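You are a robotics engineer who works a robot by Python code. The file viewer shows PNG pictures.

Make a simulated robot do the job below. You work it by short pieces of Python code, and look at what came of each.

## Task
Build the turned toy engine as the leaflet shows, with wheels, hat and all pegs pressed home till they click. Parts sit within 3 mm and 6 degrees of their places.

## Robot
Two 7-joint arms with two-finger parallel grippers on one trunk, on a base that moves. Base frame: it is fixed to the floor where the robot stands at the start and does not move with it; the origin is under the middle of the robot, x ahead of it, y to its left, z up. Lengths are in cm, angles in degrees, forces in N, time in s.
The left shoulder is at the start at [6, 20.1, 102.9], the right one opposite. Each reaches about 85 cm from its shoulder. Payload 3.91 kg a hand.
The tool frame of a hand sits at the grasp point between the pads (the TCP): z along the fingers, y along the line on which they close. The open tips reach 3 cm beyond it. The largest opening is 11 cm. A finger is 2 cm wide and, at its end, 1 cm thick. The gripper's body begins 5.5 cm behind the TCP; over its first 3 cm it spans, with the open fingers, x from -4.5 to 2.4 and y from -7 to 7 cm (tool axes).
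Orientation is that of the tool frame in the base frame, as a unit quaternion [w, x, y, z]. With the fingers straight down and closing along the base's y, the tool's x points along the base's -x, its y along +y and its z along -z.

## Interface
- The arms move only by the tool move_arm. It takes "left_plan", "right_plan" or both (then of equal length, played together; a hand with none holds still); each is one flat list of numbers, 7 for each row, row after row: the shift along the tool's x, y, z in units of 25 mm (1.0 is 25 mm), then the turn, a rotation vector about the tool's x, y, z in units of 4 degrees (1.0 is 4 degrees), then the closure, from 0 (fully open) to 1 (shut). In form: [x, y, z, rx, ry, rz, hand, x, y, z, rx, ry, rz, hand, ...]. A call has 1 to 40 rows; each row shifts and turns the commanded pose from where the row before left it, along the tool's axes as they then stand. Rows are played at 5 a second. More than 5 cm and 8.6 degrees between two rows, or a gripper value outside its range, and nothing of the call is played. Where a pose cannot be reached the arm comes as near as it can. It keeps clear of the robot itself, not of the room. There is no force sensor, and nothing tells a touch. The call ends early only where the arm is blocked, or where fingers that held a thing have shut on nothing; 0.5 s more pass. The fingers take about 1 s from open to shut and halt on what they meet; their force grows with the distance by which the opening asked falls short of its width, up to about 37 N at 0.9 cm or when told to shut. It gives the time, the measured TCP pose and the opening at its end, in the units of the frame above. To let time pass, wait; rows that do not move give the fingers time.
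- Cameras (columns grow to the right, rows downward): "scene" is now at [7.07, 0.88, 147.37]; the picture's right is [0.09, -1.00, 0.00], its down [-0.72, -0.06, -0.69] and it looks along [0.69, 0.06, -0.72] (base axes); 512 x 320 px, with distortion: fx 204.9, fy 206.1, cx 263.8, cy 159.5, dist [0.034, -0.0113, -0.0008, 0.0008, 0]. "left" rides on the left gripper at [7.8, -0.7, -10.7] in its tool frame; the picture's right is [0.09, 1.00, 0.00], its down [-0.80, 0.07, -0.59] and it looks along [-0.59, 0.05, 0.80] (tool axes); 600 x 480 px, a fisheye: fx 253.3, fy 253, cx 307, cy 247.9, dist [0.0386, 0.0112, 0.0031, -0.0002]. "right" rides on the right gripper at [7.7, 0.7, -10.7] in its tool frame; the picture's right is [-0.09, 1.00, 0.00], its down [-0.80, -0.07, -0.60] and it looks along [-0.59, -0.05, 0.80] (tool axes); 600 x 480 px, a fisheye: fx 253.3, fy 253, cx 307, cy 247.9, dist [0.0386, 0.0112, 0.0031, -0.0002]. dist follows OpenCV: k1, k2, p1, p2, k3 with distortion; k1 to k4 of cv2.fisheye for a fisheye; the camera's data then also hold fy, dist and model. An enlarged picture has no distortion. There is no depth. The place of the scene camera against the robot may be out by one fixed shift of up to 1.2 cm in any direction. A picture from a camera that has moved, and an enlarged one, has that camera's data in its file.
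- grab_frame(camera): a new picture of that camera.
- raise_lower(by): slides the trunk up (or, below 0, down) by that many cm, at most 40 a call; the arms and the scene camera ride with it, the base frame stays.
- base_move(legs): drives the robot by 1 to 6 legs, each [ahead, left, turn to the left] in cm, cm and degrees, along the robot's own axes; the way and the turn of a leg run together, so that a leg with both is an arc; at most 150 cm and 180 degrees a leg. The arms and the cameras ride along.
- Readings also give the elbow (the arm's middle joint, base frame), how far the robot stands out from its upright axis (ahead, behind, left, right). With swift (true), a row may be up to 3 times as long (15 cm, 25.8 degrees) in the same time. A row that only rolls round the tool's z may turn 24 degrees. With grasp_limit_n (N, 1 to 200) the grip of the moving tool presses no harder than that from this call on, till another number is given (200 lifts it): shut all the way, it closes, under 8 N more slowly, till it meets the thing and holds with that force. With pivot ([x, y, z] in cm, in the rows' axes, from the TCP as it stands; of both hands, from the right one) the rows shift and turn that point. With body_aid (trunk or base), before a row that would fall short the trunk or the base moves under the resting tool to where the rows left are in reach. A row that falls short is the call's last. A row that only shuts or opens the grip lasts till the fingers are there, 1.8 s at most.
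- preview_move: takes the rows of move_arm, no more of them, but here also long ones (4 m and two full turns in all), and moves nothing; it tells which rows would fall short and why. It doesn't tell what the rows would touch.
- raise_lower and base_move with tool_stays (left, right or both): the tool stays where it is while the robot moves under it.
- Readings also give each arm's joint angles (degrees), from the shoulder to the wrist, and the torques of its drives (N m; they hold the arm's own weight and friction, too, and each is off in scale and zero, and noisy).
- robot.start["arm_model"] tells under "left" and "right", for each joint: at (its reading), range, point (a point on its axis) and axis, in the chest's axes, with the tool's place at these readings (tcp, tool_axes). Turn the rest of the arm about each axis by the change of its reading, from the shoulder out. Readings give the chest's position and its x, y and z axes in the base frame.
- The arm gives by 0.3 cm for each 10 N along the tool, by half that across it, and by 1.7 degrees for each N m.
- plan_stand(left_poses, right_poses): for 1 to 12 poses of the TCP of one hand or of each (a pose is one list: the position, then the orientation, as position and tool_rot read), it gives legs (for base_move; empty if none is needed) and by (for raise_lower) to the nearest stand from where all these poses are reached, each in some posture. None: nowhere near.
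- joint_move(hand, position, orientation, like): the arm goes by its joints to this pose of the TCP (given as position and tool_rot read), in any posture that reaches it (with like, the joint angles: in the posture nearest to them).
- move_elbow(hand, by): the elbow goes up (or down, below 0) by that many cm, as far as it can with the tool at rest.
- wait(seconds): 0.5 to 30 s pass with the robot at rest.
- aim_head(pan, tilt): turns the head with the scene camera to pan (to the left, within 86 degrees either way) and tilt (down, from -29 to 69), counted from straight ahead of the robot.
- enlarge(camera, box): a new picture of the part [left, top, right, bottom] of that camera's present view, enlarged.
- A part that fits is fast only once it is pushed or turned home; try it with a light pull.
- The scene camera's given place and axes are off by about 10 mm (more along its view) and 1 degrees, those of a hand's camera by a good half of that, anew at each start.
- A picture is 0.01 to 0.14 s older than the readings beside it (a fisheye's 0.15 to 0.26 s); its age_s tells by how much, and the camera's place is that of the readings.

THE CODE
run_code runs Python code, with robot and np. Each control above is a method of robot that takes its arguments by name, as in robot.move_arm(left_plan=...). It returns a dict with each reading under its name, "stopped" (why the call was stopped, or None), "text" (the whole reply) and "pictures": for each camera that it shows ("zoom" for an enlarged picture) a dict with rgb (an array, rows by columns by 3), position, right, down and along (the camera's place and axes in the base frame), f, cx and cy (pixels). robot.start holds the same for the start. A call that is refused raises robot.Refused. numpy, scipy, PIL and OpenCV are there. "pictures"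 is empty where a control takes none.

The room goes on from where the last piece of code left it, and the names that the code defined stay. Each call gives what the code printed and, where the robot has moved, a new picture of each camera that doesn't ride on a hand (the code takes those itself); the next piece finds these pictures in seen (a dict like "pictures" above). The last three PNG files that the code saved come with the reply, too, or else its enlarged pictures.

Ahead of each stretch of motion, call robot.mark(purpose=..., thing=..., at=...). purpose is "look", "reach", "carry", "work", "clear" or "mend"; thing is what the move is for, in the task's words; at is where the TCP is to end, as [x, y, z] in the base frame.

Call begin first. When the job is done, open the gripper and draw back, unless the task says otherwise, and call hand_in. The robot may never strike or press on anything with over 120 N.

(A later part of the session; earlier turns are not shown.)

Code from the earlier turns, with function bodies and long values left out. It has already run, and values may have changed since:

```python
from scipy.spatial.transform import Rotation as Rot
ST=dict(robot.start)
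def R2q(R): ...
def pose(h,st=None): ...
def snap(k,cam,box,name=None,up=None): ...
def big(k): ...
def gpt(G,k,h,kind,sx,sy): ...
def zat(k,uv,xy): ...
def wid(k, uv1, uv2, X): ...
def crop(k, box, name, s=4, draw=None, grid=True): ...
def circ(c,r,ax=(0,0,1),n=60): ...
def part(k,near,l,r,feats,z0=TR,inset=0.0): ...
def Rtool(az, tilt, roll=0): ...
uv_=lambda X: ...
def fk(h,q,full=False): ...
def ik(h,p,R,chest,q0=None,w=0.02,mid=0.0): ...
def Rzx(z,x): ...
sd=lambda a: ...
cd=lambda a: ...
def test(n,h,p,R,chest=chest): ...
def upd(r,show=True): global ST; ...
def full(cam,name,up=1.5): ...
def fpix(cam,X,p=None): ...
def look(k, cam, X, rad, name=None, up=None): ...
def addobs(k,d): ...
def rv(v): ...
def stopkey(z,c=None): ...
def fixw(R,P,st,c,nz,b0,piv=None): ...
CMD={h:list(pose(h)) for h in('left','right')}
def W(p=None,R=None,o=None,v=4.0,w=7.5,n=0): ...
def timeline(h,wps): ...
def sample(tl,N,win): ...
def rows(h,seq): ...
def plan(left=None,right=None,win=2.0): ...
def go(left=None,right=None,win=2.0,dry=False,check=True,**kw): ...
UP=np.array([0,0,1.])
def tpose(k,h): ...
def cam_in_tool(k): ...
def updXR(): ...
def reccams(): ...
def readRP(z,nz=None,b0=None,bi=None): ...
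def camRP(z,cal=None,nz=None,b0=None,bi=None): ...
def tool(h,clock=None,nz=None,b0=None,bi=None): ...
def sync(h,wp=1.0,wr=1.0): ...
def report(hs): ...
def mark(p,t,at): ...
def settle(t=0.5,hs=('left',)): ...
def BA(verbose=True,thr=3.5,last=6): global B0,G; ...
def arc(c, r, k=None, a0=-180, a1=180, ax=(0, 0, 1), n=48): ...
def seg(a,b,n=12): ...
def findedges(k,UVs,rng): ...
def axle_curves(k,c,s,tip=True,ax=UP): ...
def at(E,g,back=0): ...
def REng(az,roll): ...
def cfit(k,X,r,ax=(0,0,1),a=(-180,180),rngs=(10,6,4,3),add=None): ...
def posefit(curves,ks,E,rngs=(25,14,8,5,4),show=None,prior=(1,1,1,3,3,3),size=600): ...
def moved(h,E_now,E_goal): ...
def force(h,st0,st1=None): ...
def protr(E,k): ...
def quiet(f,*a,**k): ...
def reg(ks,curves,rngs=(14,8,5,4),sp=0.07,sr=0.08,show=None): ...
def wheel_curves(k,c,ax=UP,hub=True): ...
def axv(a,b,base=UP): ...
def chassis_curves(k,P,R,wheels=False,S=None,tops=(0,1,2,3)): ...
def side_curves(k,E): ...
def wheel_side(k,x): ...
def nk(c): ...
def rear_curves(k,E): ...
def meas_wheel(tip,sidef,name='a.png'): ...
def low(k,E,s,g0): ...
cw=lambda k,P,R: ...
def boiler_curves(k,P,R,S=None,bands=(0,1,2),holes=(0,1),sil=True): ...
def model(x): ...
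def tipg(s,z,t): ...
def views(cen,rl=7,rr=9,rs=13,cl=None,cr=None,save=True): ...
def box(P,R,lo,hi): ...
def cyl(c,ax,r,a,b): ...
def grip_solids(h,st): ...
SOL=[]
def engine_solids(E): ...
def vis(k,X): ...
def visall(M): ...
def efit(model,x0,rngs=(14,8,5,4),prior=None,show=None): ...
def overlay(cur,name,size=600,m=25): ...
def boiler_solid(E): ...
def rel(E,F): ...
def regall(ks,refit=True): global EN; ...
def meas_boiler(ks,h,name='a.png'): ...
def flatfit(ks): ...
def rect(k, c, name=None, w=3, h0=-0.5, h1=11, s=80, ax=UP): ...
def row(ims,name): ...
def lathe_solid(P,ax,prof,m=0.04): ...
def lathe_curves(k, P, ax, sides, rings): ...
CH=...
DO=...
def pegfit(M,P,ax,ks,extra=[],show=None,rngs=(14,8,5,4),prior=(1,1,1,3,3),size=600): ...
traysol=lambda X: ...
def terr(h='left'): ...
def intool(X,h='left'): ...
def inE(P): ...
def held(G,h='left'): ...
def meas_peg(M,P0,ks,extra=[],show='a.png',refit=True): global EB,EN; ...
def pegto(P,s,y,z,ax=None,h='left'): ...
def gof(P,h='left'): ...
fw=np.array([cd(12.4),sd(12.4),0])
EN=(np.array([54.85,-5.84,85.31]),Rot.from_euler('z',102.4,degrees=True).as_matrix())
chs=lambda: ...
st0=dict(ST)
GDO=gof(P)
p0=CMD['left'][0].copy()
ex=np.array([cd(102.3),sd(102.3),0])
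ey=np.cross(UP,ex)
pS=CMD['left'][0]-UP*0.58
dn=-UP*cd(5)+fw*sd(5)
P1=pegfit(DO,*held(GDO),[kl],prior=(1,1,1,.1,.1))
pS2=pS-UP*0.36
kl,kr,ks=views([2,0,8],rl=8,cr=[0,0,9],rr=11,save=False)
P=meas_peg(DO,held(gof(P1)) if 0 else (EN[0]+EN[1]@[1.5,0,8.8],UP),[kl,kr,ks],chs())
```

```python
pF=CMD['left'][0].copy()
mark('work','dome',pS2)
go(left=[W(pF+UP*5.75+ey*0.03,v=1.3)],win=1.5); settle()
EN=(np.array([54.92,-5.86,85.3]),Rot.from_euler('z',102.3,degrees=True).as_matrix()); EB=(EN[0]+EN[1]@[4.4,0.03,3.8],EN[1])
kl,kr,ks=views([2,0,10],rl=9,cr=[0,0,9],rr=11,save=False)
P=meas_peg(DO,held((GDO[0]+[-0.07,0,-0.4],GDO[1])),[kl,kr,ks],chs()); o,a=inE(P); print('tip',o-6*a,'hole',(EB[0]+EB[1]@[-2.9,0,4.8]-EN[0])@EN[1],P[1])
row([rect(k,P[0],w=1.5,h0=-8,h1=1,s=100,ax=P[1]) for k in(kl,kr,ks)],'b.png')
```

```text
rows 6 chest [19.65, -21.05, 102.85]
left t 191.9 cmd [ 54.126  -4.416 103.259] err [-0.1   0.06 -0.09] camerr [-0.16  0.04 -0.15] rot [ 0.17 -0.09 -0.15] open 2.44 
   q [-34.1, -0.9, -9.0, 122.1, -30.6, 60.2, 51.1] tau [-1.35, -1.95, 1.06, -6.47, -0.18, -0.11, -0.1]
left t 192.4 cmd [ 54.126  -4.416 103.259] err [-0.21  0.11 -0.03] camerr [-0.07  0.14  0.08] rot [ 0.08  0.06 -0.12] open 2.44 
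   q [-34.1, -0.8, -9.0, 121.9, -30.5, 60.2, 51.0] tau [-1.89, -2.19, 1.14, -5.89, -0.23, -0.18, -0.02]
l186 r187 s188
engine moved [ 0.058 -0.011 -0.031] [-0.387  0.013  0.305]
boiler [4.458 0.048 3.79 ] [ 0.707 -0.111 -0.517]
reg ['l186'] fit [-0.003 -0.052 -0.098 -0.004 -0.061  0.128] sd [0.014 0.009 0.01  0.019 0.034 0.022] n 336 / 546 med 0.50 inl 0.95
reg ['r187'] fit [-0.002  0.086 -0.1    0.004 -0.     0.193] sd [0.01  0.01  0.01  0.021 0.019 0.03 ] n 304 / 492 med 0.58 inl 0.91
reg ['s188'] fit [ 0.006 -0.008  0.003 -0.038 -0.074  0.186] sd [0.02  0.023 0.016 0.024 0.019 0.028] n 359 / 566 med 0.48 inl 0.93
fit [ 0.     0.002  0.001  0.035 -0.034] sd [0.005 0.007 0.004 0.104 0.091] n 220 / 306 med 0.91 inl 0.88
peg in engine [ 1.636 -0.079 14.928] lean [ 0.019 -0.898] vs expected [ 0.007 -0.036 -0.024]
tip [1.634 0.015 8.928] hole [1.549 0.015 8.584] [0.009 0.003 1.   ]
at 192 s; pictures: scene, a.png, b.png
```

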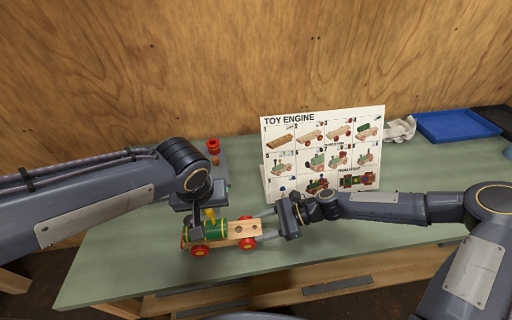

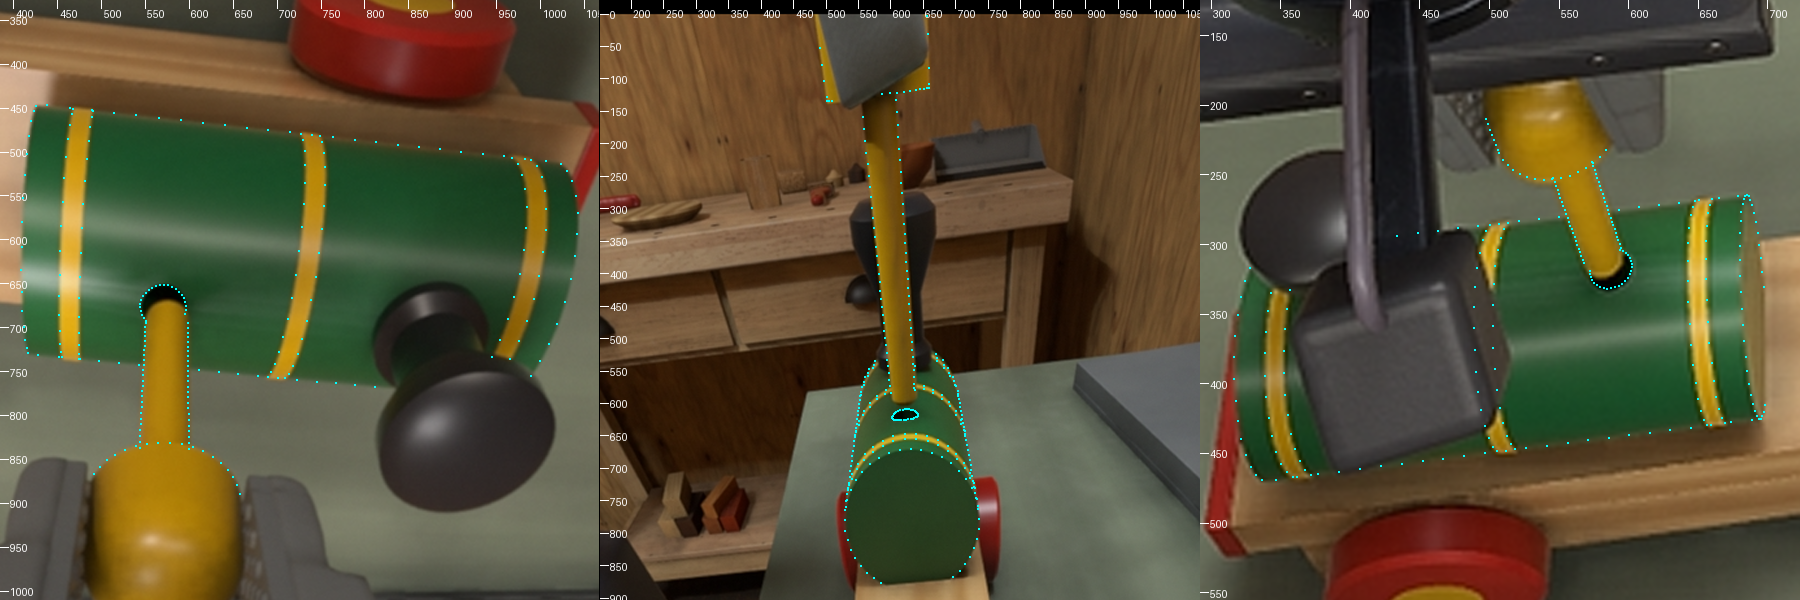

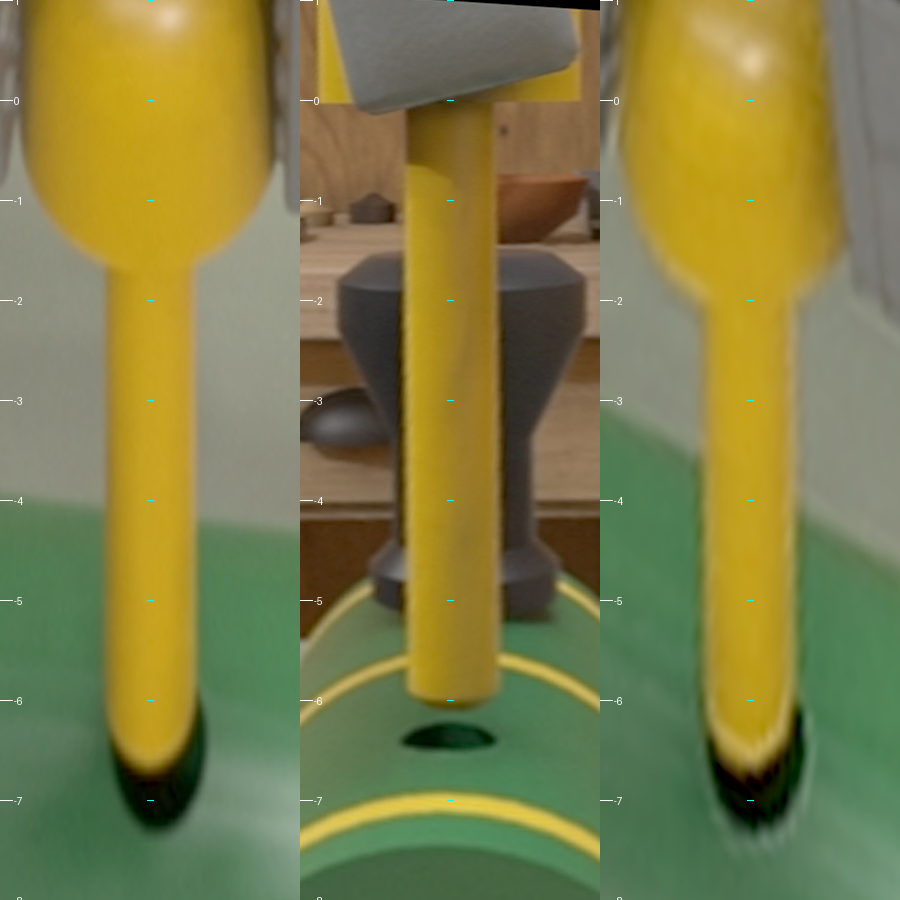

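```python
st0=dict(ST); p0=CMD['left'][0].copy()
go(left=[W(p0-ex*0.06-UP*1.2,v=0.45),W(p0-ex*0.05+ey*0.02-UP*4.8,v=1.0),W(p0-ex*0.05+ey*0.02-UP*6.35,v=0.45)],win=1.5); F=force('left',st0); print(F)
assert abs(F[2])<9
top=EN[0]+EN[1]@[1.5,0,8.62+2.35]; RV=Rtool(12.3,0); p1=CMD['left'][0].copy()
mark('work','dome',top+UP*2.97)
go(left=[W(o=3.6,n=1),W(n=2),W(p1+UP*2.7,v=1.4),W(top+UP*(2.97+0.55),RV,n=2),W(o=0,n=2),W(n=2)],win=1.0); settle()
kl,kr,ks=views([1.5,0,10],rl=5,cr=[1.5,0,10.5],rr=4,save=True)
```

```text
rows 12 chest [19.66, -21.06, 102.85]
left t 194.9 cmd [54.118 -4.469 96.909] err [-0.01  0.01  0.13] camerr [-0.09  0.13  0.17] rot [ 0.15  0.01 -0.03] open 2.44 
   q [-31.4, 5.6, -11.1, 129.0, -35.1, 46.6, 55.3] tau [-2.58, -2.5, 1.31, -4.65, -0.07, -0.06, 0.02]
[-1.6 -0.7 -0.6]
rows 12 chest [19.67, -21.06, 102.85]
left t 198.3 cmd [54.518 -4.35  99.759] err [ 0.18 -0.09  0.02] camerr [-0.04  0.06  0.04] rot [-0.05  0.35 -0.13] open 0.01 
   q [-28.0, 8.6, -11.4, 117.0, -19.7, 62.2, 39.5] tau [-2.61, -4.68, 0.71, -5.58, 0.0, 0.03, -0.05]
left t 198.8 cmd [54.518 -4.35  99.759] err [ 0.18 -0.09  0.02] camerr [-0.04  0.06  0.05] rot [-0.06  0.34 -0.13] open 0.01 
   q [-28.0, 8.6, -11.4, 117.0, -19.7, 62.2, 39.5] tau [-2.21, -4.58, 1.01, -5.39, -0.03, 0.0, -0.02]
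l189 r190 s191
at 199 s; pictures: scene, a.png, b.png, c.png
```

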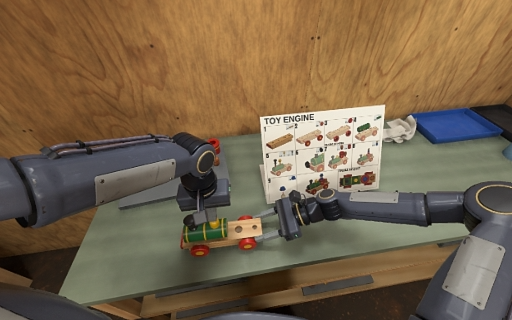

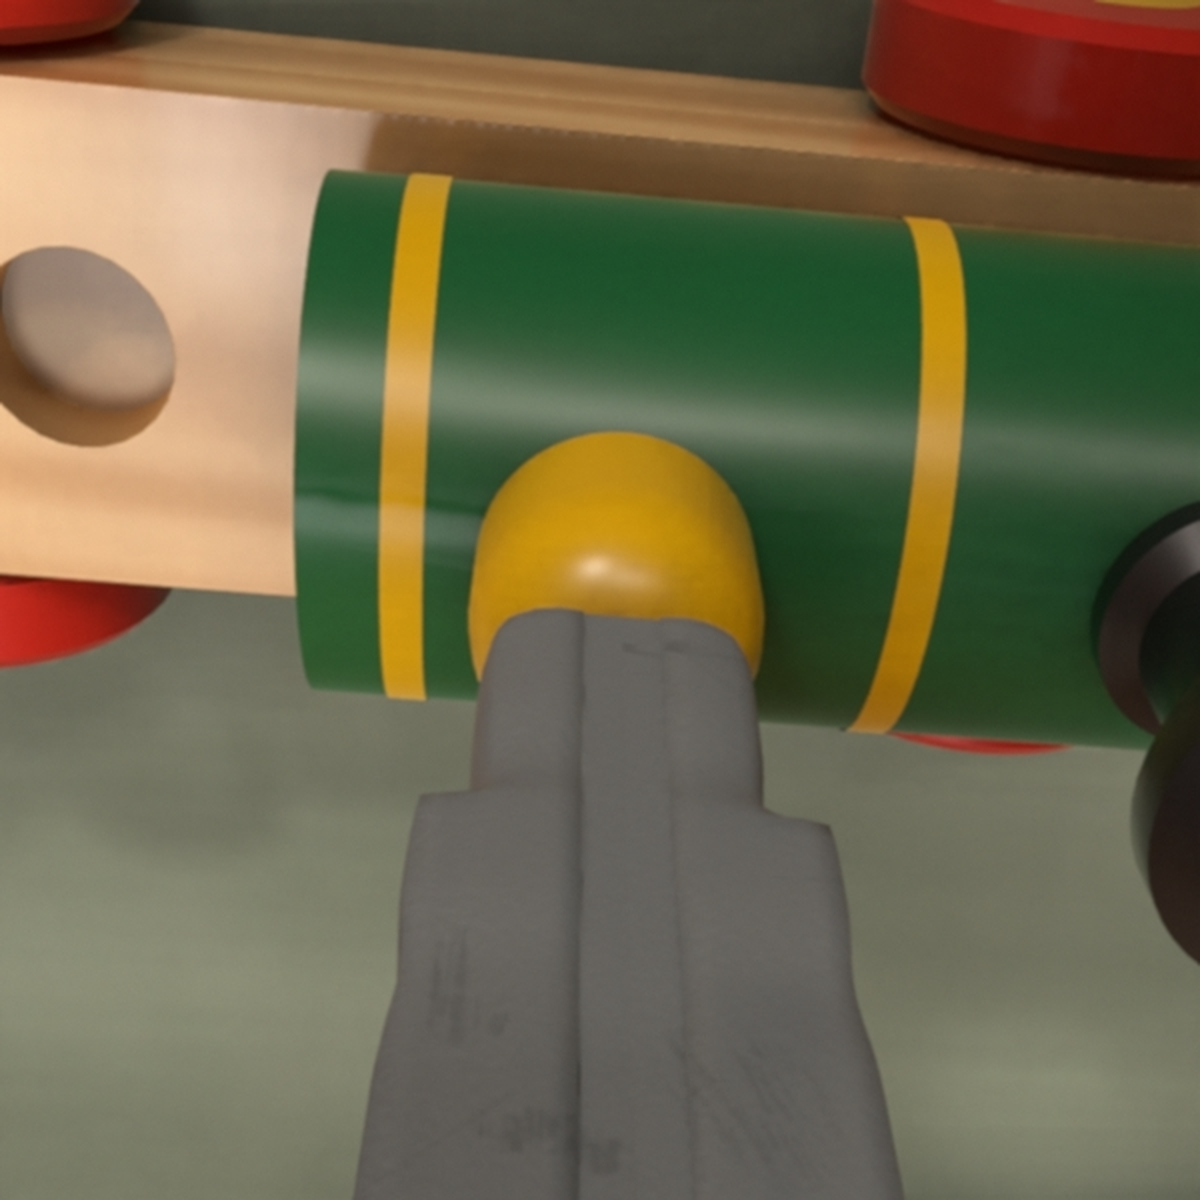

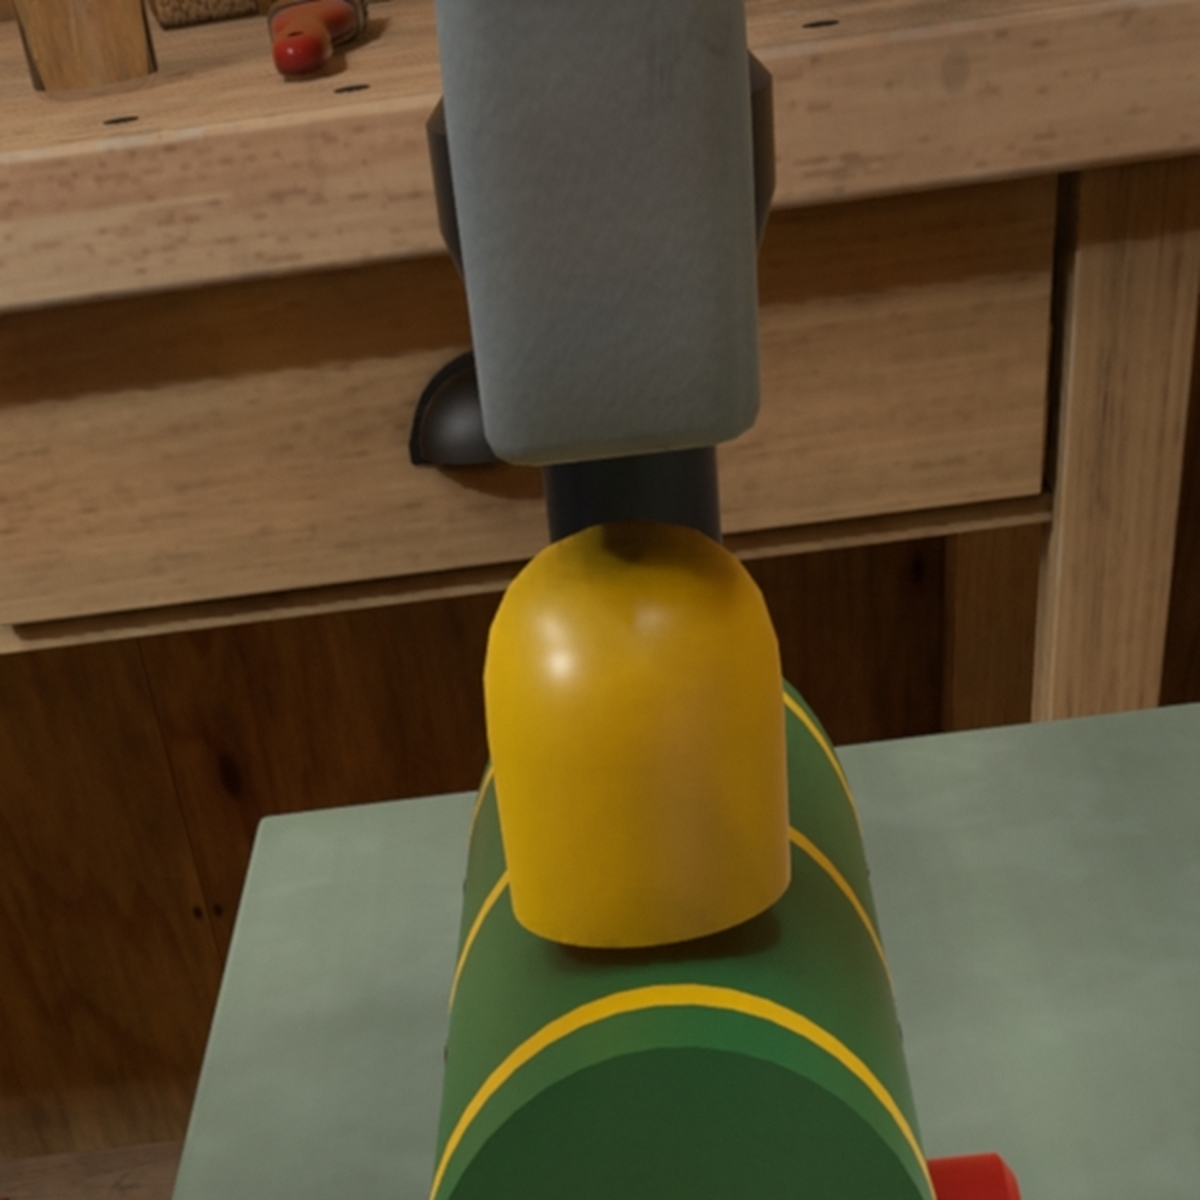

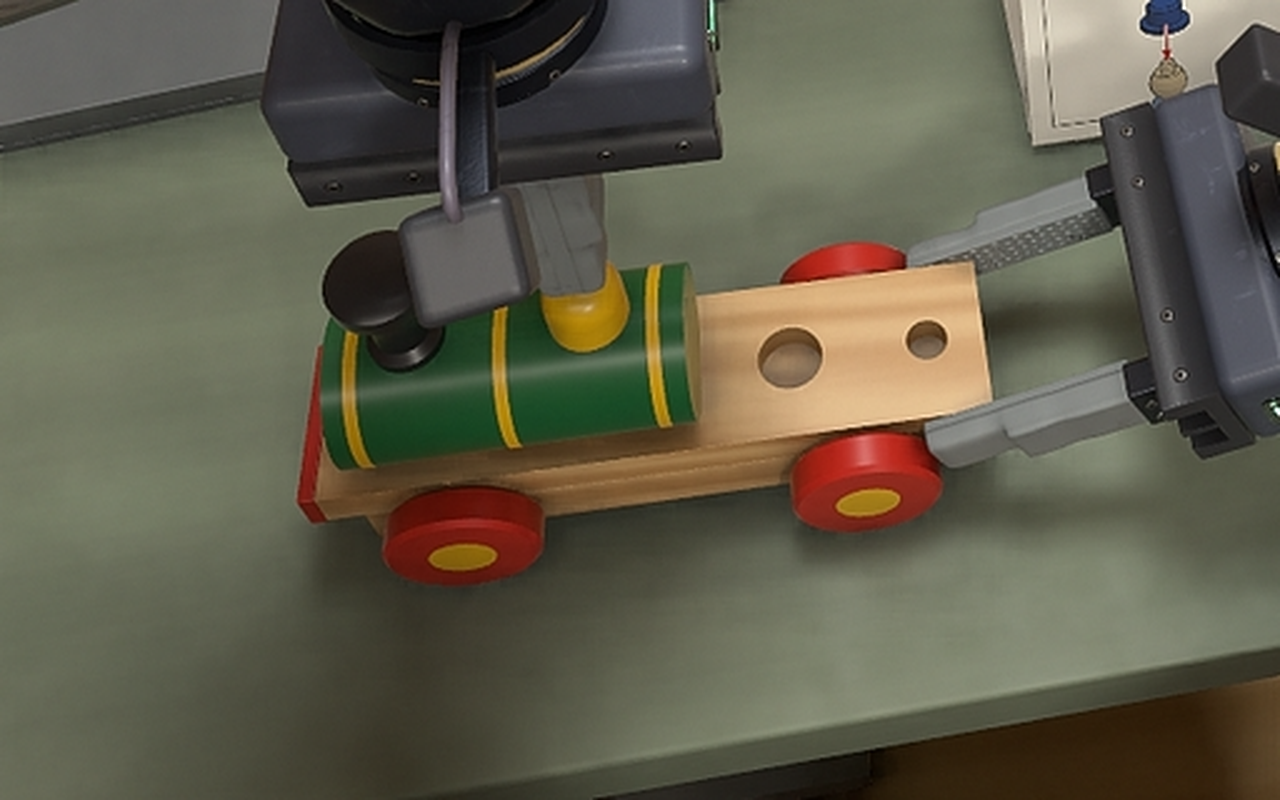

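```python
krA=kr
kl,kr,ks=views([2,0,8],rl=8,cr=[0,0,9],rr=11,save=False)
P=meas_peg(DO,(EN[0]+EN[1]@[1.5,0,8.65],UP),[kl,kr,ks],chs(),show=None)
st0=dict(ST); pT=CMD['left'][0].copy()
go(left=[W(pT-UP*(0.55+2.15),v=0.55)],win=1.0); print(force('left',st0))
look(nk('r'),'right',EN[0]+EN[1]@[1.5,0,10.5],4,'b.png');
```

```text
l192 r193 s194
engine moved [-0.01   0.168  0.049] [ 1.086 -0.304  0.263]
boiler [4.423 0.131 3.791] [ 2.251 -0.086 -0.037]
reg ['l192'] fit [ 0.361 -0.187  0.211 -0.001  0.723  0.495] sd [0.02  0.007 0.009 0.019 0.05  0.023] n 274 / 546 med 0.48 inl 0.93
reg ['r193'] fit [ 0.008  0.027 -0.049  0.003  0.002  0.523] sd [0.01  0.01  0.01  0.02  0.02  0.033] n 243 / 492 med 0.58 inl 0.93
reg ['s194'] fit [ 0.042 -0.215  0.066  0.012  0.004  0.398] sd [0.028 0.041 0.03  0.031 0.021 0.046] n 350 / 566 med 0.50 inl 0.95
fit [ 0.001 -0.    -0.     0.03   0.056] sd [0.011 0.006 0.009 0.494 0.547] n 106 / 306 med 0.53 inl 0.89
peg in engine [1.53  0.065 8.726] lean [-0.112  1.948] vs expected [-0.068 -0.041  0.132]
rows 6 chest [19.29, -21.24, 102.91]
left t 200.3 cmd [54.518 -4.35  97.059] err [ 0.11 -0.1   1.93] camerr [ 0.02 -0.19  2.05] rot [-0.25 -0.39 -0.17] open 0.01 
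   q [-27.4, 9.2, -11.6, 118.1, -20.1, 59.7, 39.5] tau [2.99, 8.86, -2.95, 7.23, 0.01, -0.92, -0.06]
[  4.2  -2.3 -55. ]
at 200 s; pictures: scene, b.png
```

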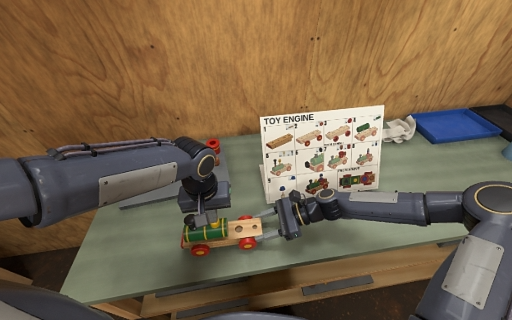

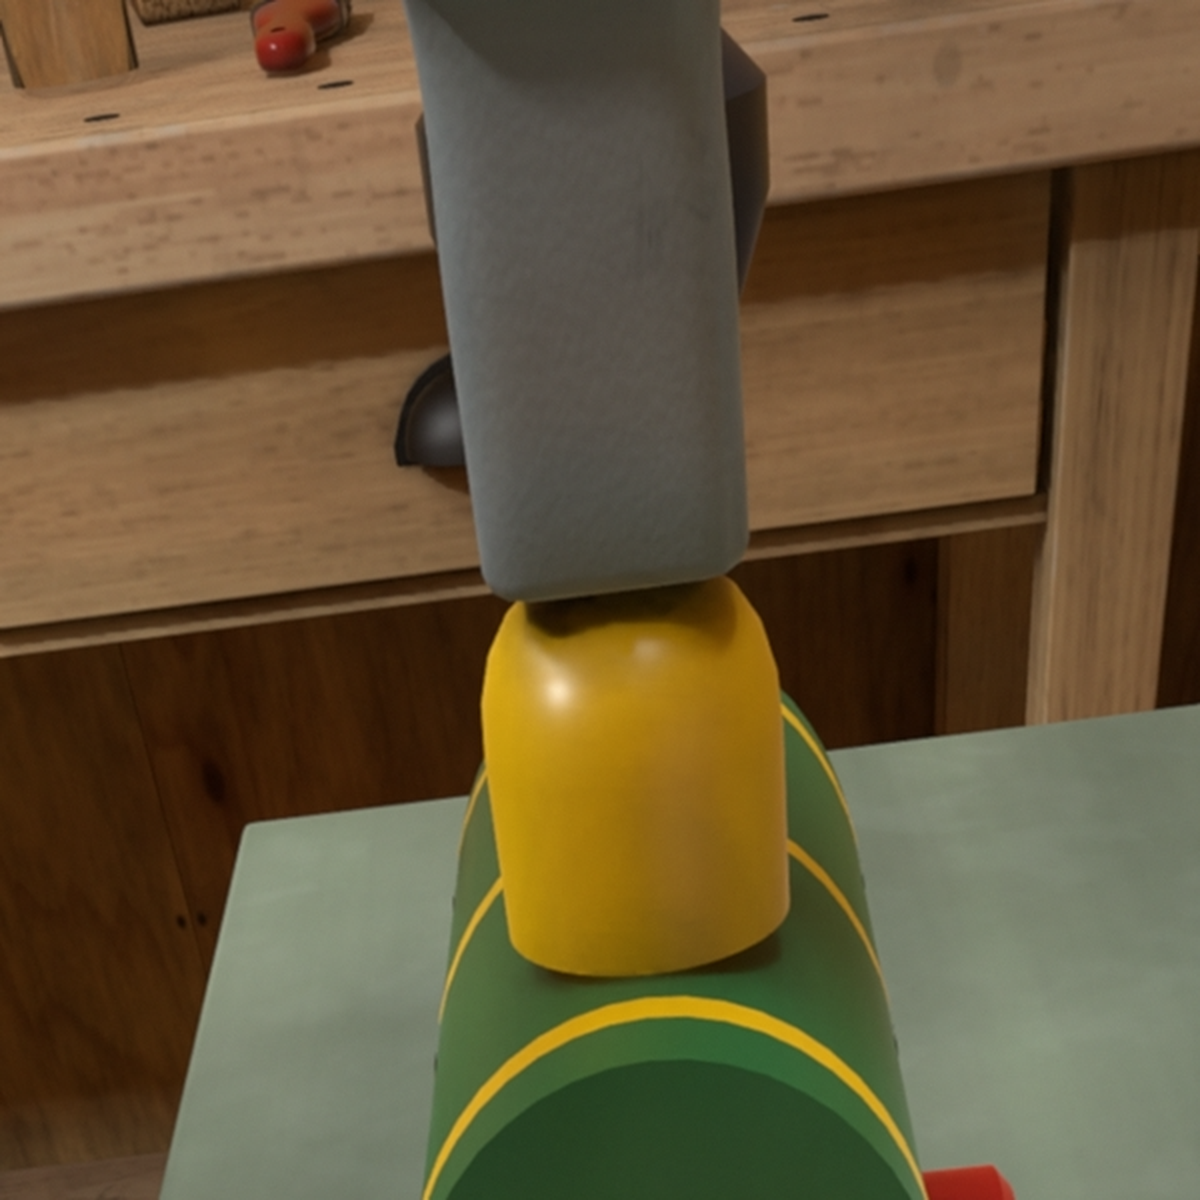

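```python
pG=pT-UP*2.4
mark('work','dome',pG+UP*0.55)
go(left=[W(pT-UP*0.15,v=0.9),W(pT,o=3.9,n=2),W(n=2),W(pG,v=1.0)],win=1.0)
go(left=[W(o=0)],win=0.9); st0=dict(ST)
go(left=[W(pG+UP*0.6,v=0.3)],win=1.0); settle(hs=('left','right')); print(force('left',st0))
look(nk('r'),'right',EN[0]+EN[1]@[1.5,0,9],3.5,'b.png');
```

```text
rows 11 chest [19.54, -21.0, 102.84]
left t 203.3 cmd [54.518 -4.35  97.359] err [-0.16  0.05 -0.07] camerr [-0.07 -0.02 -0.1 ] rot [ 0.03  0.3  -0.09] open 3.9 
   q [-26.7, 10.6, -11.9, 120.0, -20.6, 56.9, 39.8] tau [-2.54, -5.55, 1.08, -5.11, -0.14, -0.08, -0.1]
rows 1 chest [19.54, -21.01, 102.84]
left t 204.1 cmd [54.518 -4.35  97.359] err [-0.15  0.01 -0.01] camerr [-0.04  0.09 -0.14] rot [ 0.04  0.31 -0.04] open 2.47 
   q [-26.6, 10.8, -11.9, 119.9, -20.5, 56.8, 39.8] tau [-2.09, -5.54, 0.26, -4.82, -0.37, 0.35, -0.06]
rows 3 chest [19.53, -21.0, 102.84]
left t 205.1 cmd [54.518 -4.35  97.959] err [-0.18  0.08  0.08] camerr [-0.1  -0.03  0.04] rot [-0.21  0.33 -0.09] open 2.47 
   q [-26.8, 9.8, -11.7, 119.3, -20.2, 58.2, 39.4] tau [-2.18, -5.73, 0.53, -5.0, -0.37, 0.39, -0.01]
left t 205.6 cmd [54.518 -4.35  97.959] err [-0.19  0.08  0.09] camerr [-0.1  -0.02  0.04] rot [-0.21  0.28 -0.07] open 2.47 
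   q [-26.8, 9.8, -11.7, 119.4, -20.2, 58.2, 39.5] tau [-2.22, -5.3, 0.51, -4.78, -0.36, 0.41, -0.02]
right t 205.6 cmd [ 57.39  -17.593  88.986] err [-0.01  0.08  0.04] camerr [ 0.04 -0.15  0.05] rot [-0.05 -0.    0.15] open 5.6 
   q [29.6, 61.2, 43.9, 111.1, 16.7, 32.8, 65.1] tau [-4.02, -12.79, 4.2, -0.99, 0.21, -0.02, 0.03]
[-0.3 -0.1  0.3]
at 206 s; pictures: scene, b.png
```

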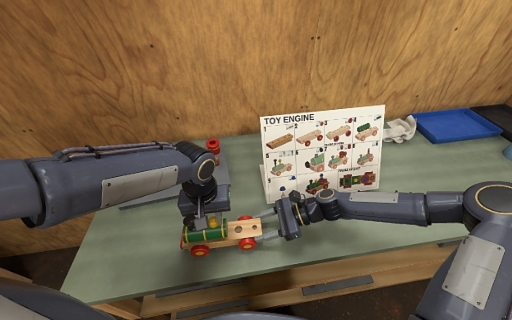

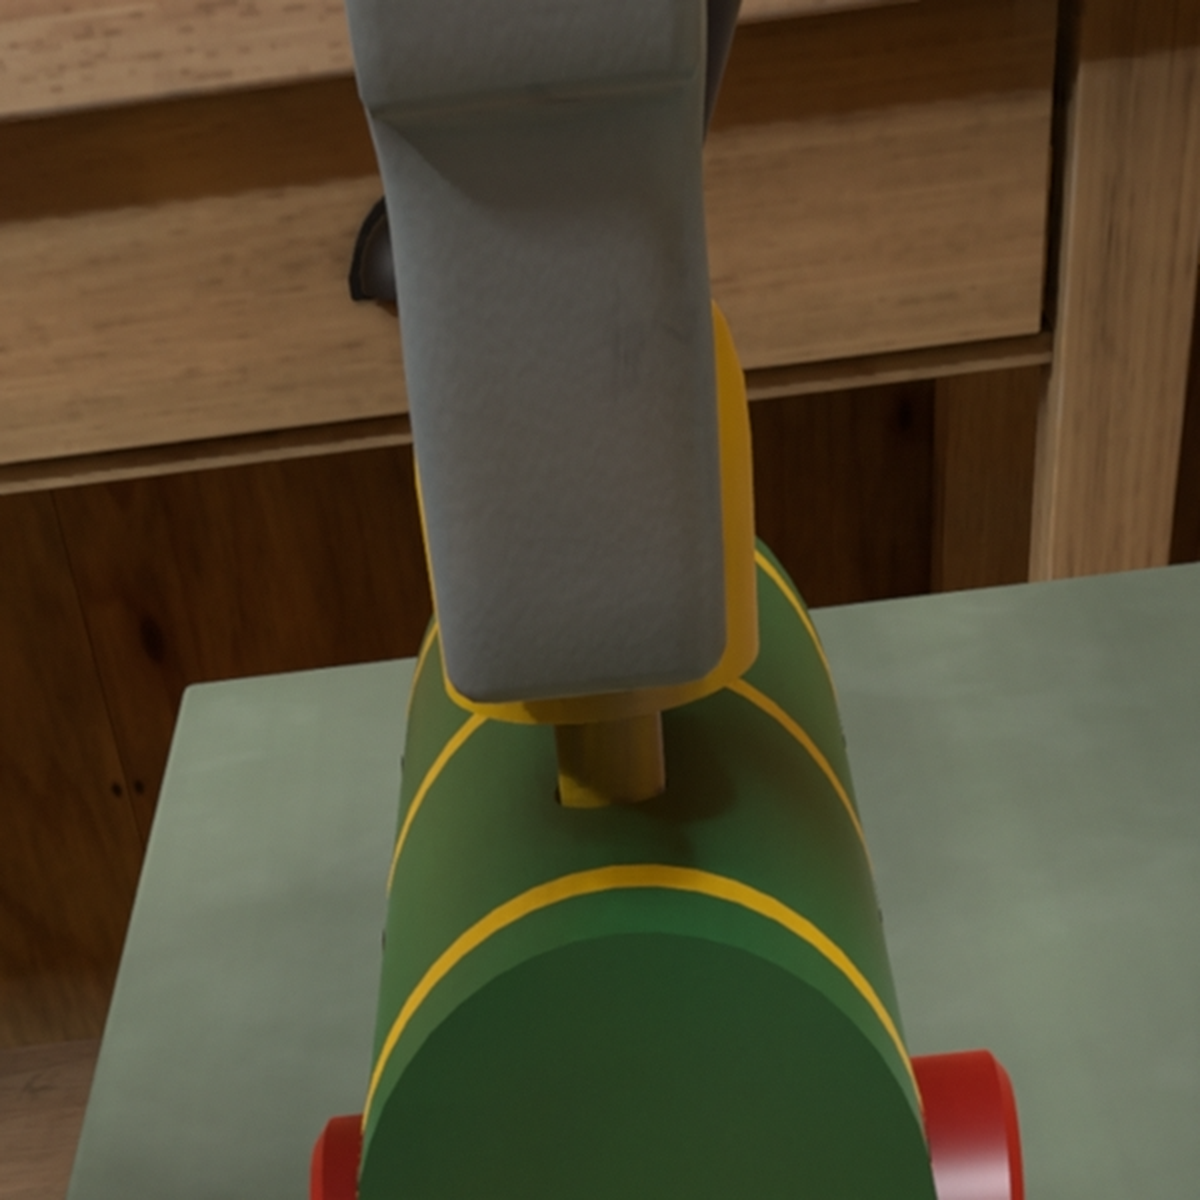

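```python
pF=CMD['left'][0].copy(); stF=dict(ST)
mark('work','dome',pG)
go(left=[W(pF+UP*5.6,v=1.3)],win=1.5); settle(); print(force('left',stF))
EN=(np.array([54.9,-5.84,85.3]),Rot.from_euler('z',102.4,degrees=True).as_matrix()); EB=(EN[0]+EN[1]@[4.4,0.03,3.8],EN[1])
kl,kr,ks=views([2,0,8],rl=10,cr=[0,0,9],rr=11,save=False)
P=meas_peg(DO,held((np.array([0,0,3.4]),np.array([0,0,-1.]))),[kl,kr,ks],chs()); o,a=inE(P); print('tip',o-6*a,'hole',(EB[0]+EB[1]@[-2.9,0,4.8]-EN[0])@EN[1],P[1],gof(P))
row([rect(k,P[0],w=1.5,h0=-8,h1=1,s=100,ax=P[1]) for k in(kl,kr,ks)],'b.png')
Pc=pegfit(CH,EN[0]+EN[1]@[7.3,0,8.63],UP,[kl,kr,ks],engine_solids(EN)+[boiler_solid(EB),lathe_solid(*P,DO['prof'],-0.08)]); print('chimney',inE(Pc))
look(nk('r'),'right',EN[0]+EN[1]@[-1.5,0,6.5],4.5,'c.png');
```

```text
rows 6 chest [19.52, -21.0, 102.84]
left t 207.2 cmd [ 54.518  -4.35  103.559] err [-0.05 -0.11  0.08] camerr [-0.01 -0.14  0.03] rot [ 0.05  0.3  -0.15] open 2.47 
   q [-29.0, 5.4, -9.7, 112.8, -19.1, 70.0, 39.6] tau [-2.12, -3.72, 1.24, -5.84, -0.04, 0.02, -0.06]
left t 207.7 cmd [ 54.518  -4.35  103.559] err [-0.05 -0.14  0.12] camerr [-0.   -0.16  0.08] rot [ 0.08  0.32 -0.13] open 2.47 
   q [-29.1, 5.4, -9.7, 112.7, -19.1, 70.1, 39.7] tau [-2.37, -4.53, 1.26, -5.99, -0.04, -0.04, -0.02]
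[ 1.5 -2.4  1.1]
l197 r198 s199
engine moved [-0.133  0.051 -0.068] [-0.371  0.23   0.01 ]
boiler [ 4.439 -0.023  3.816] [ 0.582 -0.2    0.487]
reg ['l197'] fit [-0.072  0.014  0.001  0.004 -0.121 -0.026] sd [0.023 0.009 0.01  0.019 0.049 0.023] n 324 / 546 med 0.50 inl 0.96
reg ['r198'] fit [ 0.007  0.028 -0.02  -0.004 -0.003 -0.002] sd [0.007 0.01  0.01  0.02  0.02  0.017] n 312 / 492 med 0.56 inl 0.90
reg ['s199'] fit [ 0.056 -0.01  -0.005 -0.101  0.004 -0.007] sd [0.025 0.025 0.016 0.025 0.02  0.019] n 375 / 566 med 0.47 inl 0.95
fit [-0.001  0.     0.001 -0.012  0.003] sd [0.005 0.004 0.003 0.091 0.083] n 225 / 306 med 0.83 inl 0.86
peg in engine [ 1.476 -0.119 15.022] lean [-0.335  0.109] vs expected [0.073 0.025 0.008]
tip [ 1.511 -0.131  9.022] hole [ 1.523 -0.096  8.606] [-0.008 -0.004  1.   ] (array([-0.114, -0.01 ,  3.408]), array([ 0.011,  0.   , -1.   ]))
fit [ 0.001  0.    -0.002  0.027  0.014] sd [0.005 0.004 0.004 0.102 0.091] n 365 / 633 med 0.59 inl 0.86
chimney (array([7.265, 0.013, 8.651]), array([-0.006, -0.003,  1.   ]))
at 208 s; pictures: scene, a.png, b.png, c.png
```

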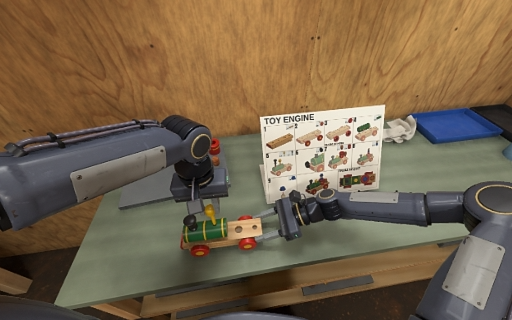

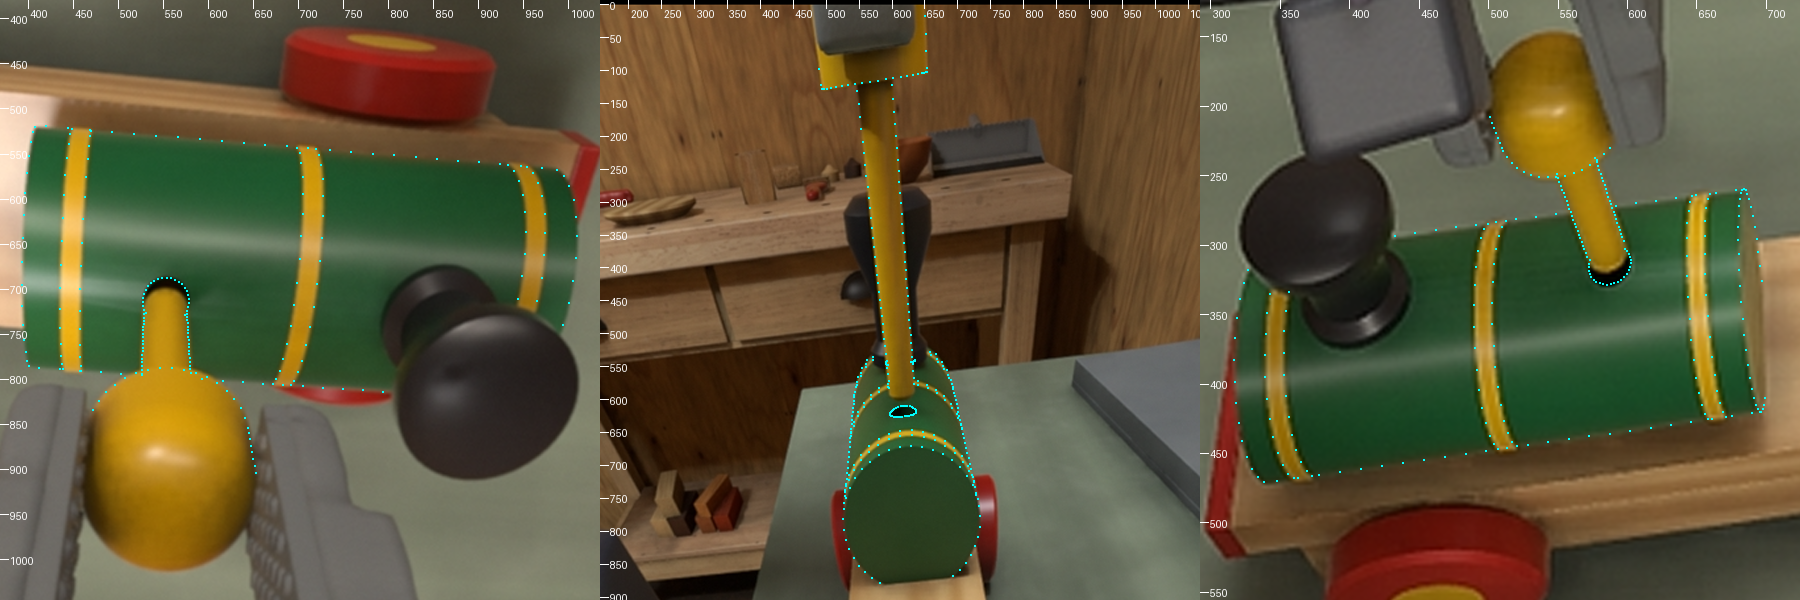

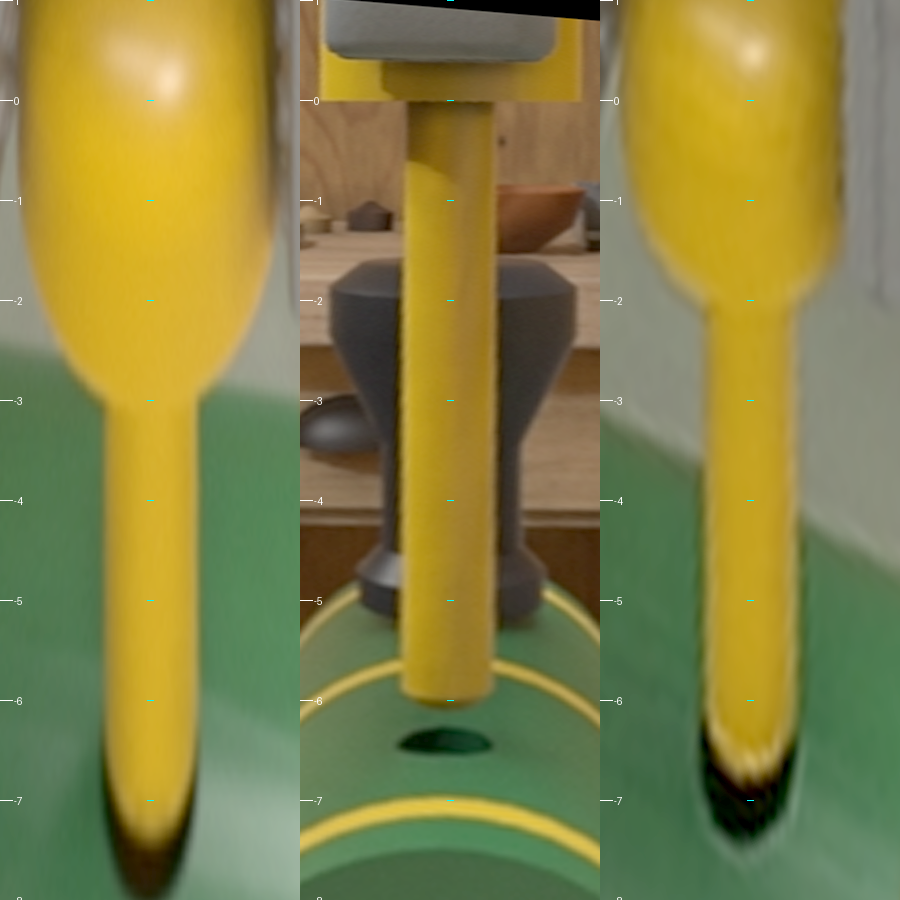

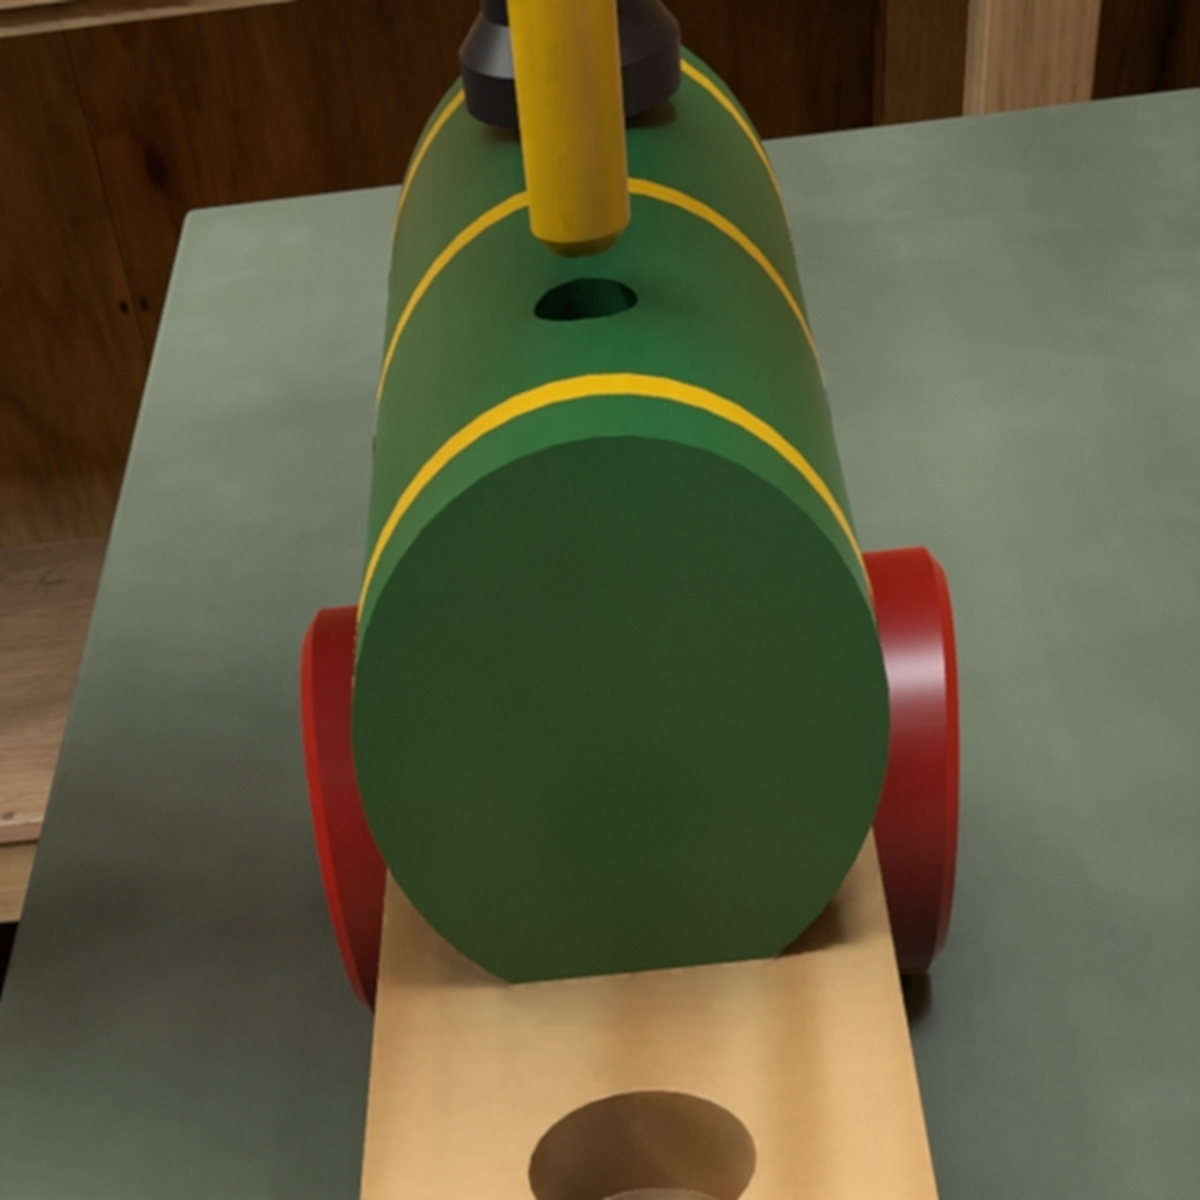

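```python
GDO=gof(P)
def gap(z0,png=None):
    k=nk('r'); look(k,'right',EN[0]+EN[1]@[0,0,7.5],4.6,png)
    c=EN[0]+EN[1]@[1.5,0,z0]; SOL[:]=engine_solids(EN)+[boiler_solid(EB),lathe_solid(c,UP,DO['prof'],-0.15)]+chs()
    quiet(reg,k,lambda k:boiler_curves(k,*EB,holes=()),rngs=(24,12,6,4))
    SOL[:]=[]; Bp=EB[0]+EB[1]@[-2.9,0,4.8]
    x=quiet(efit,lambda x:lathe_curves(k,Bp+EB[1]@[0,x[0],x[1]],EB[1][:,2],DO['sides'][1:],DO['rings']),[0,z0-8.6],rngs=(24,12,6,4))
    return x,k
p0=CMD['left'][0].copy(); st0=dict(ST); pB=p0+ey*0.1+ex*0.0-UP*6.42
go(left=[W(p0+ey*0.03-UP*1.2,v=0.45),W(pB+UP*1.6,v=1.0),W(pB+UP*0.55,v=0.4)],win=1.5); print(force('left',st0),gap(9.15))
for d in(0.25,0.0,-0.25):
    quiet(go,left=[W(pB+UP*d,v=0.15)],win=1.0); print(d,'F',force('left',st0),'err',terr(),'gap',gap(8.6+max(d,0.05),'a.png'))
```

```text
rows 11 chest [19.53, -21.01, 102.82]
left t 210.1 cmd [54.42  -4.372 97.689] err [ 0.04 -0.05 -0.03] camerr [-0.05  0.   -0.1 ] rot [-0.05  0.24 -0.05] open 2.47 
   q [-30.2, 10.4, -15.3, 119.6, -19.8, 57.5, 39.2] tau [-2.23, -4.44, 1.28, -4.7, -0.07, 0.1, -0.01]
[-0.8  0.2 -2.5] (array([-0.022,  0.583]), 'r201')
0.25 F [-1.1  0.4 -2.9] err [ 0.097 -0.06   0.061] gap (array([-0.018,  0.386]), 'r202')
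0.0 F [-1.3 -0.2 -4.5] err [ 0.075 -0.166  0.195] gap (array([-0.015,  0.064]), 'r203')
-0.25 F [-0.5 -0.4 -8.7] err [ 0.088 -0.173  0.441] gap (array([-0.018,  0.03 ]), 'r204')
at 213 s; pictures: scene, a.png
```

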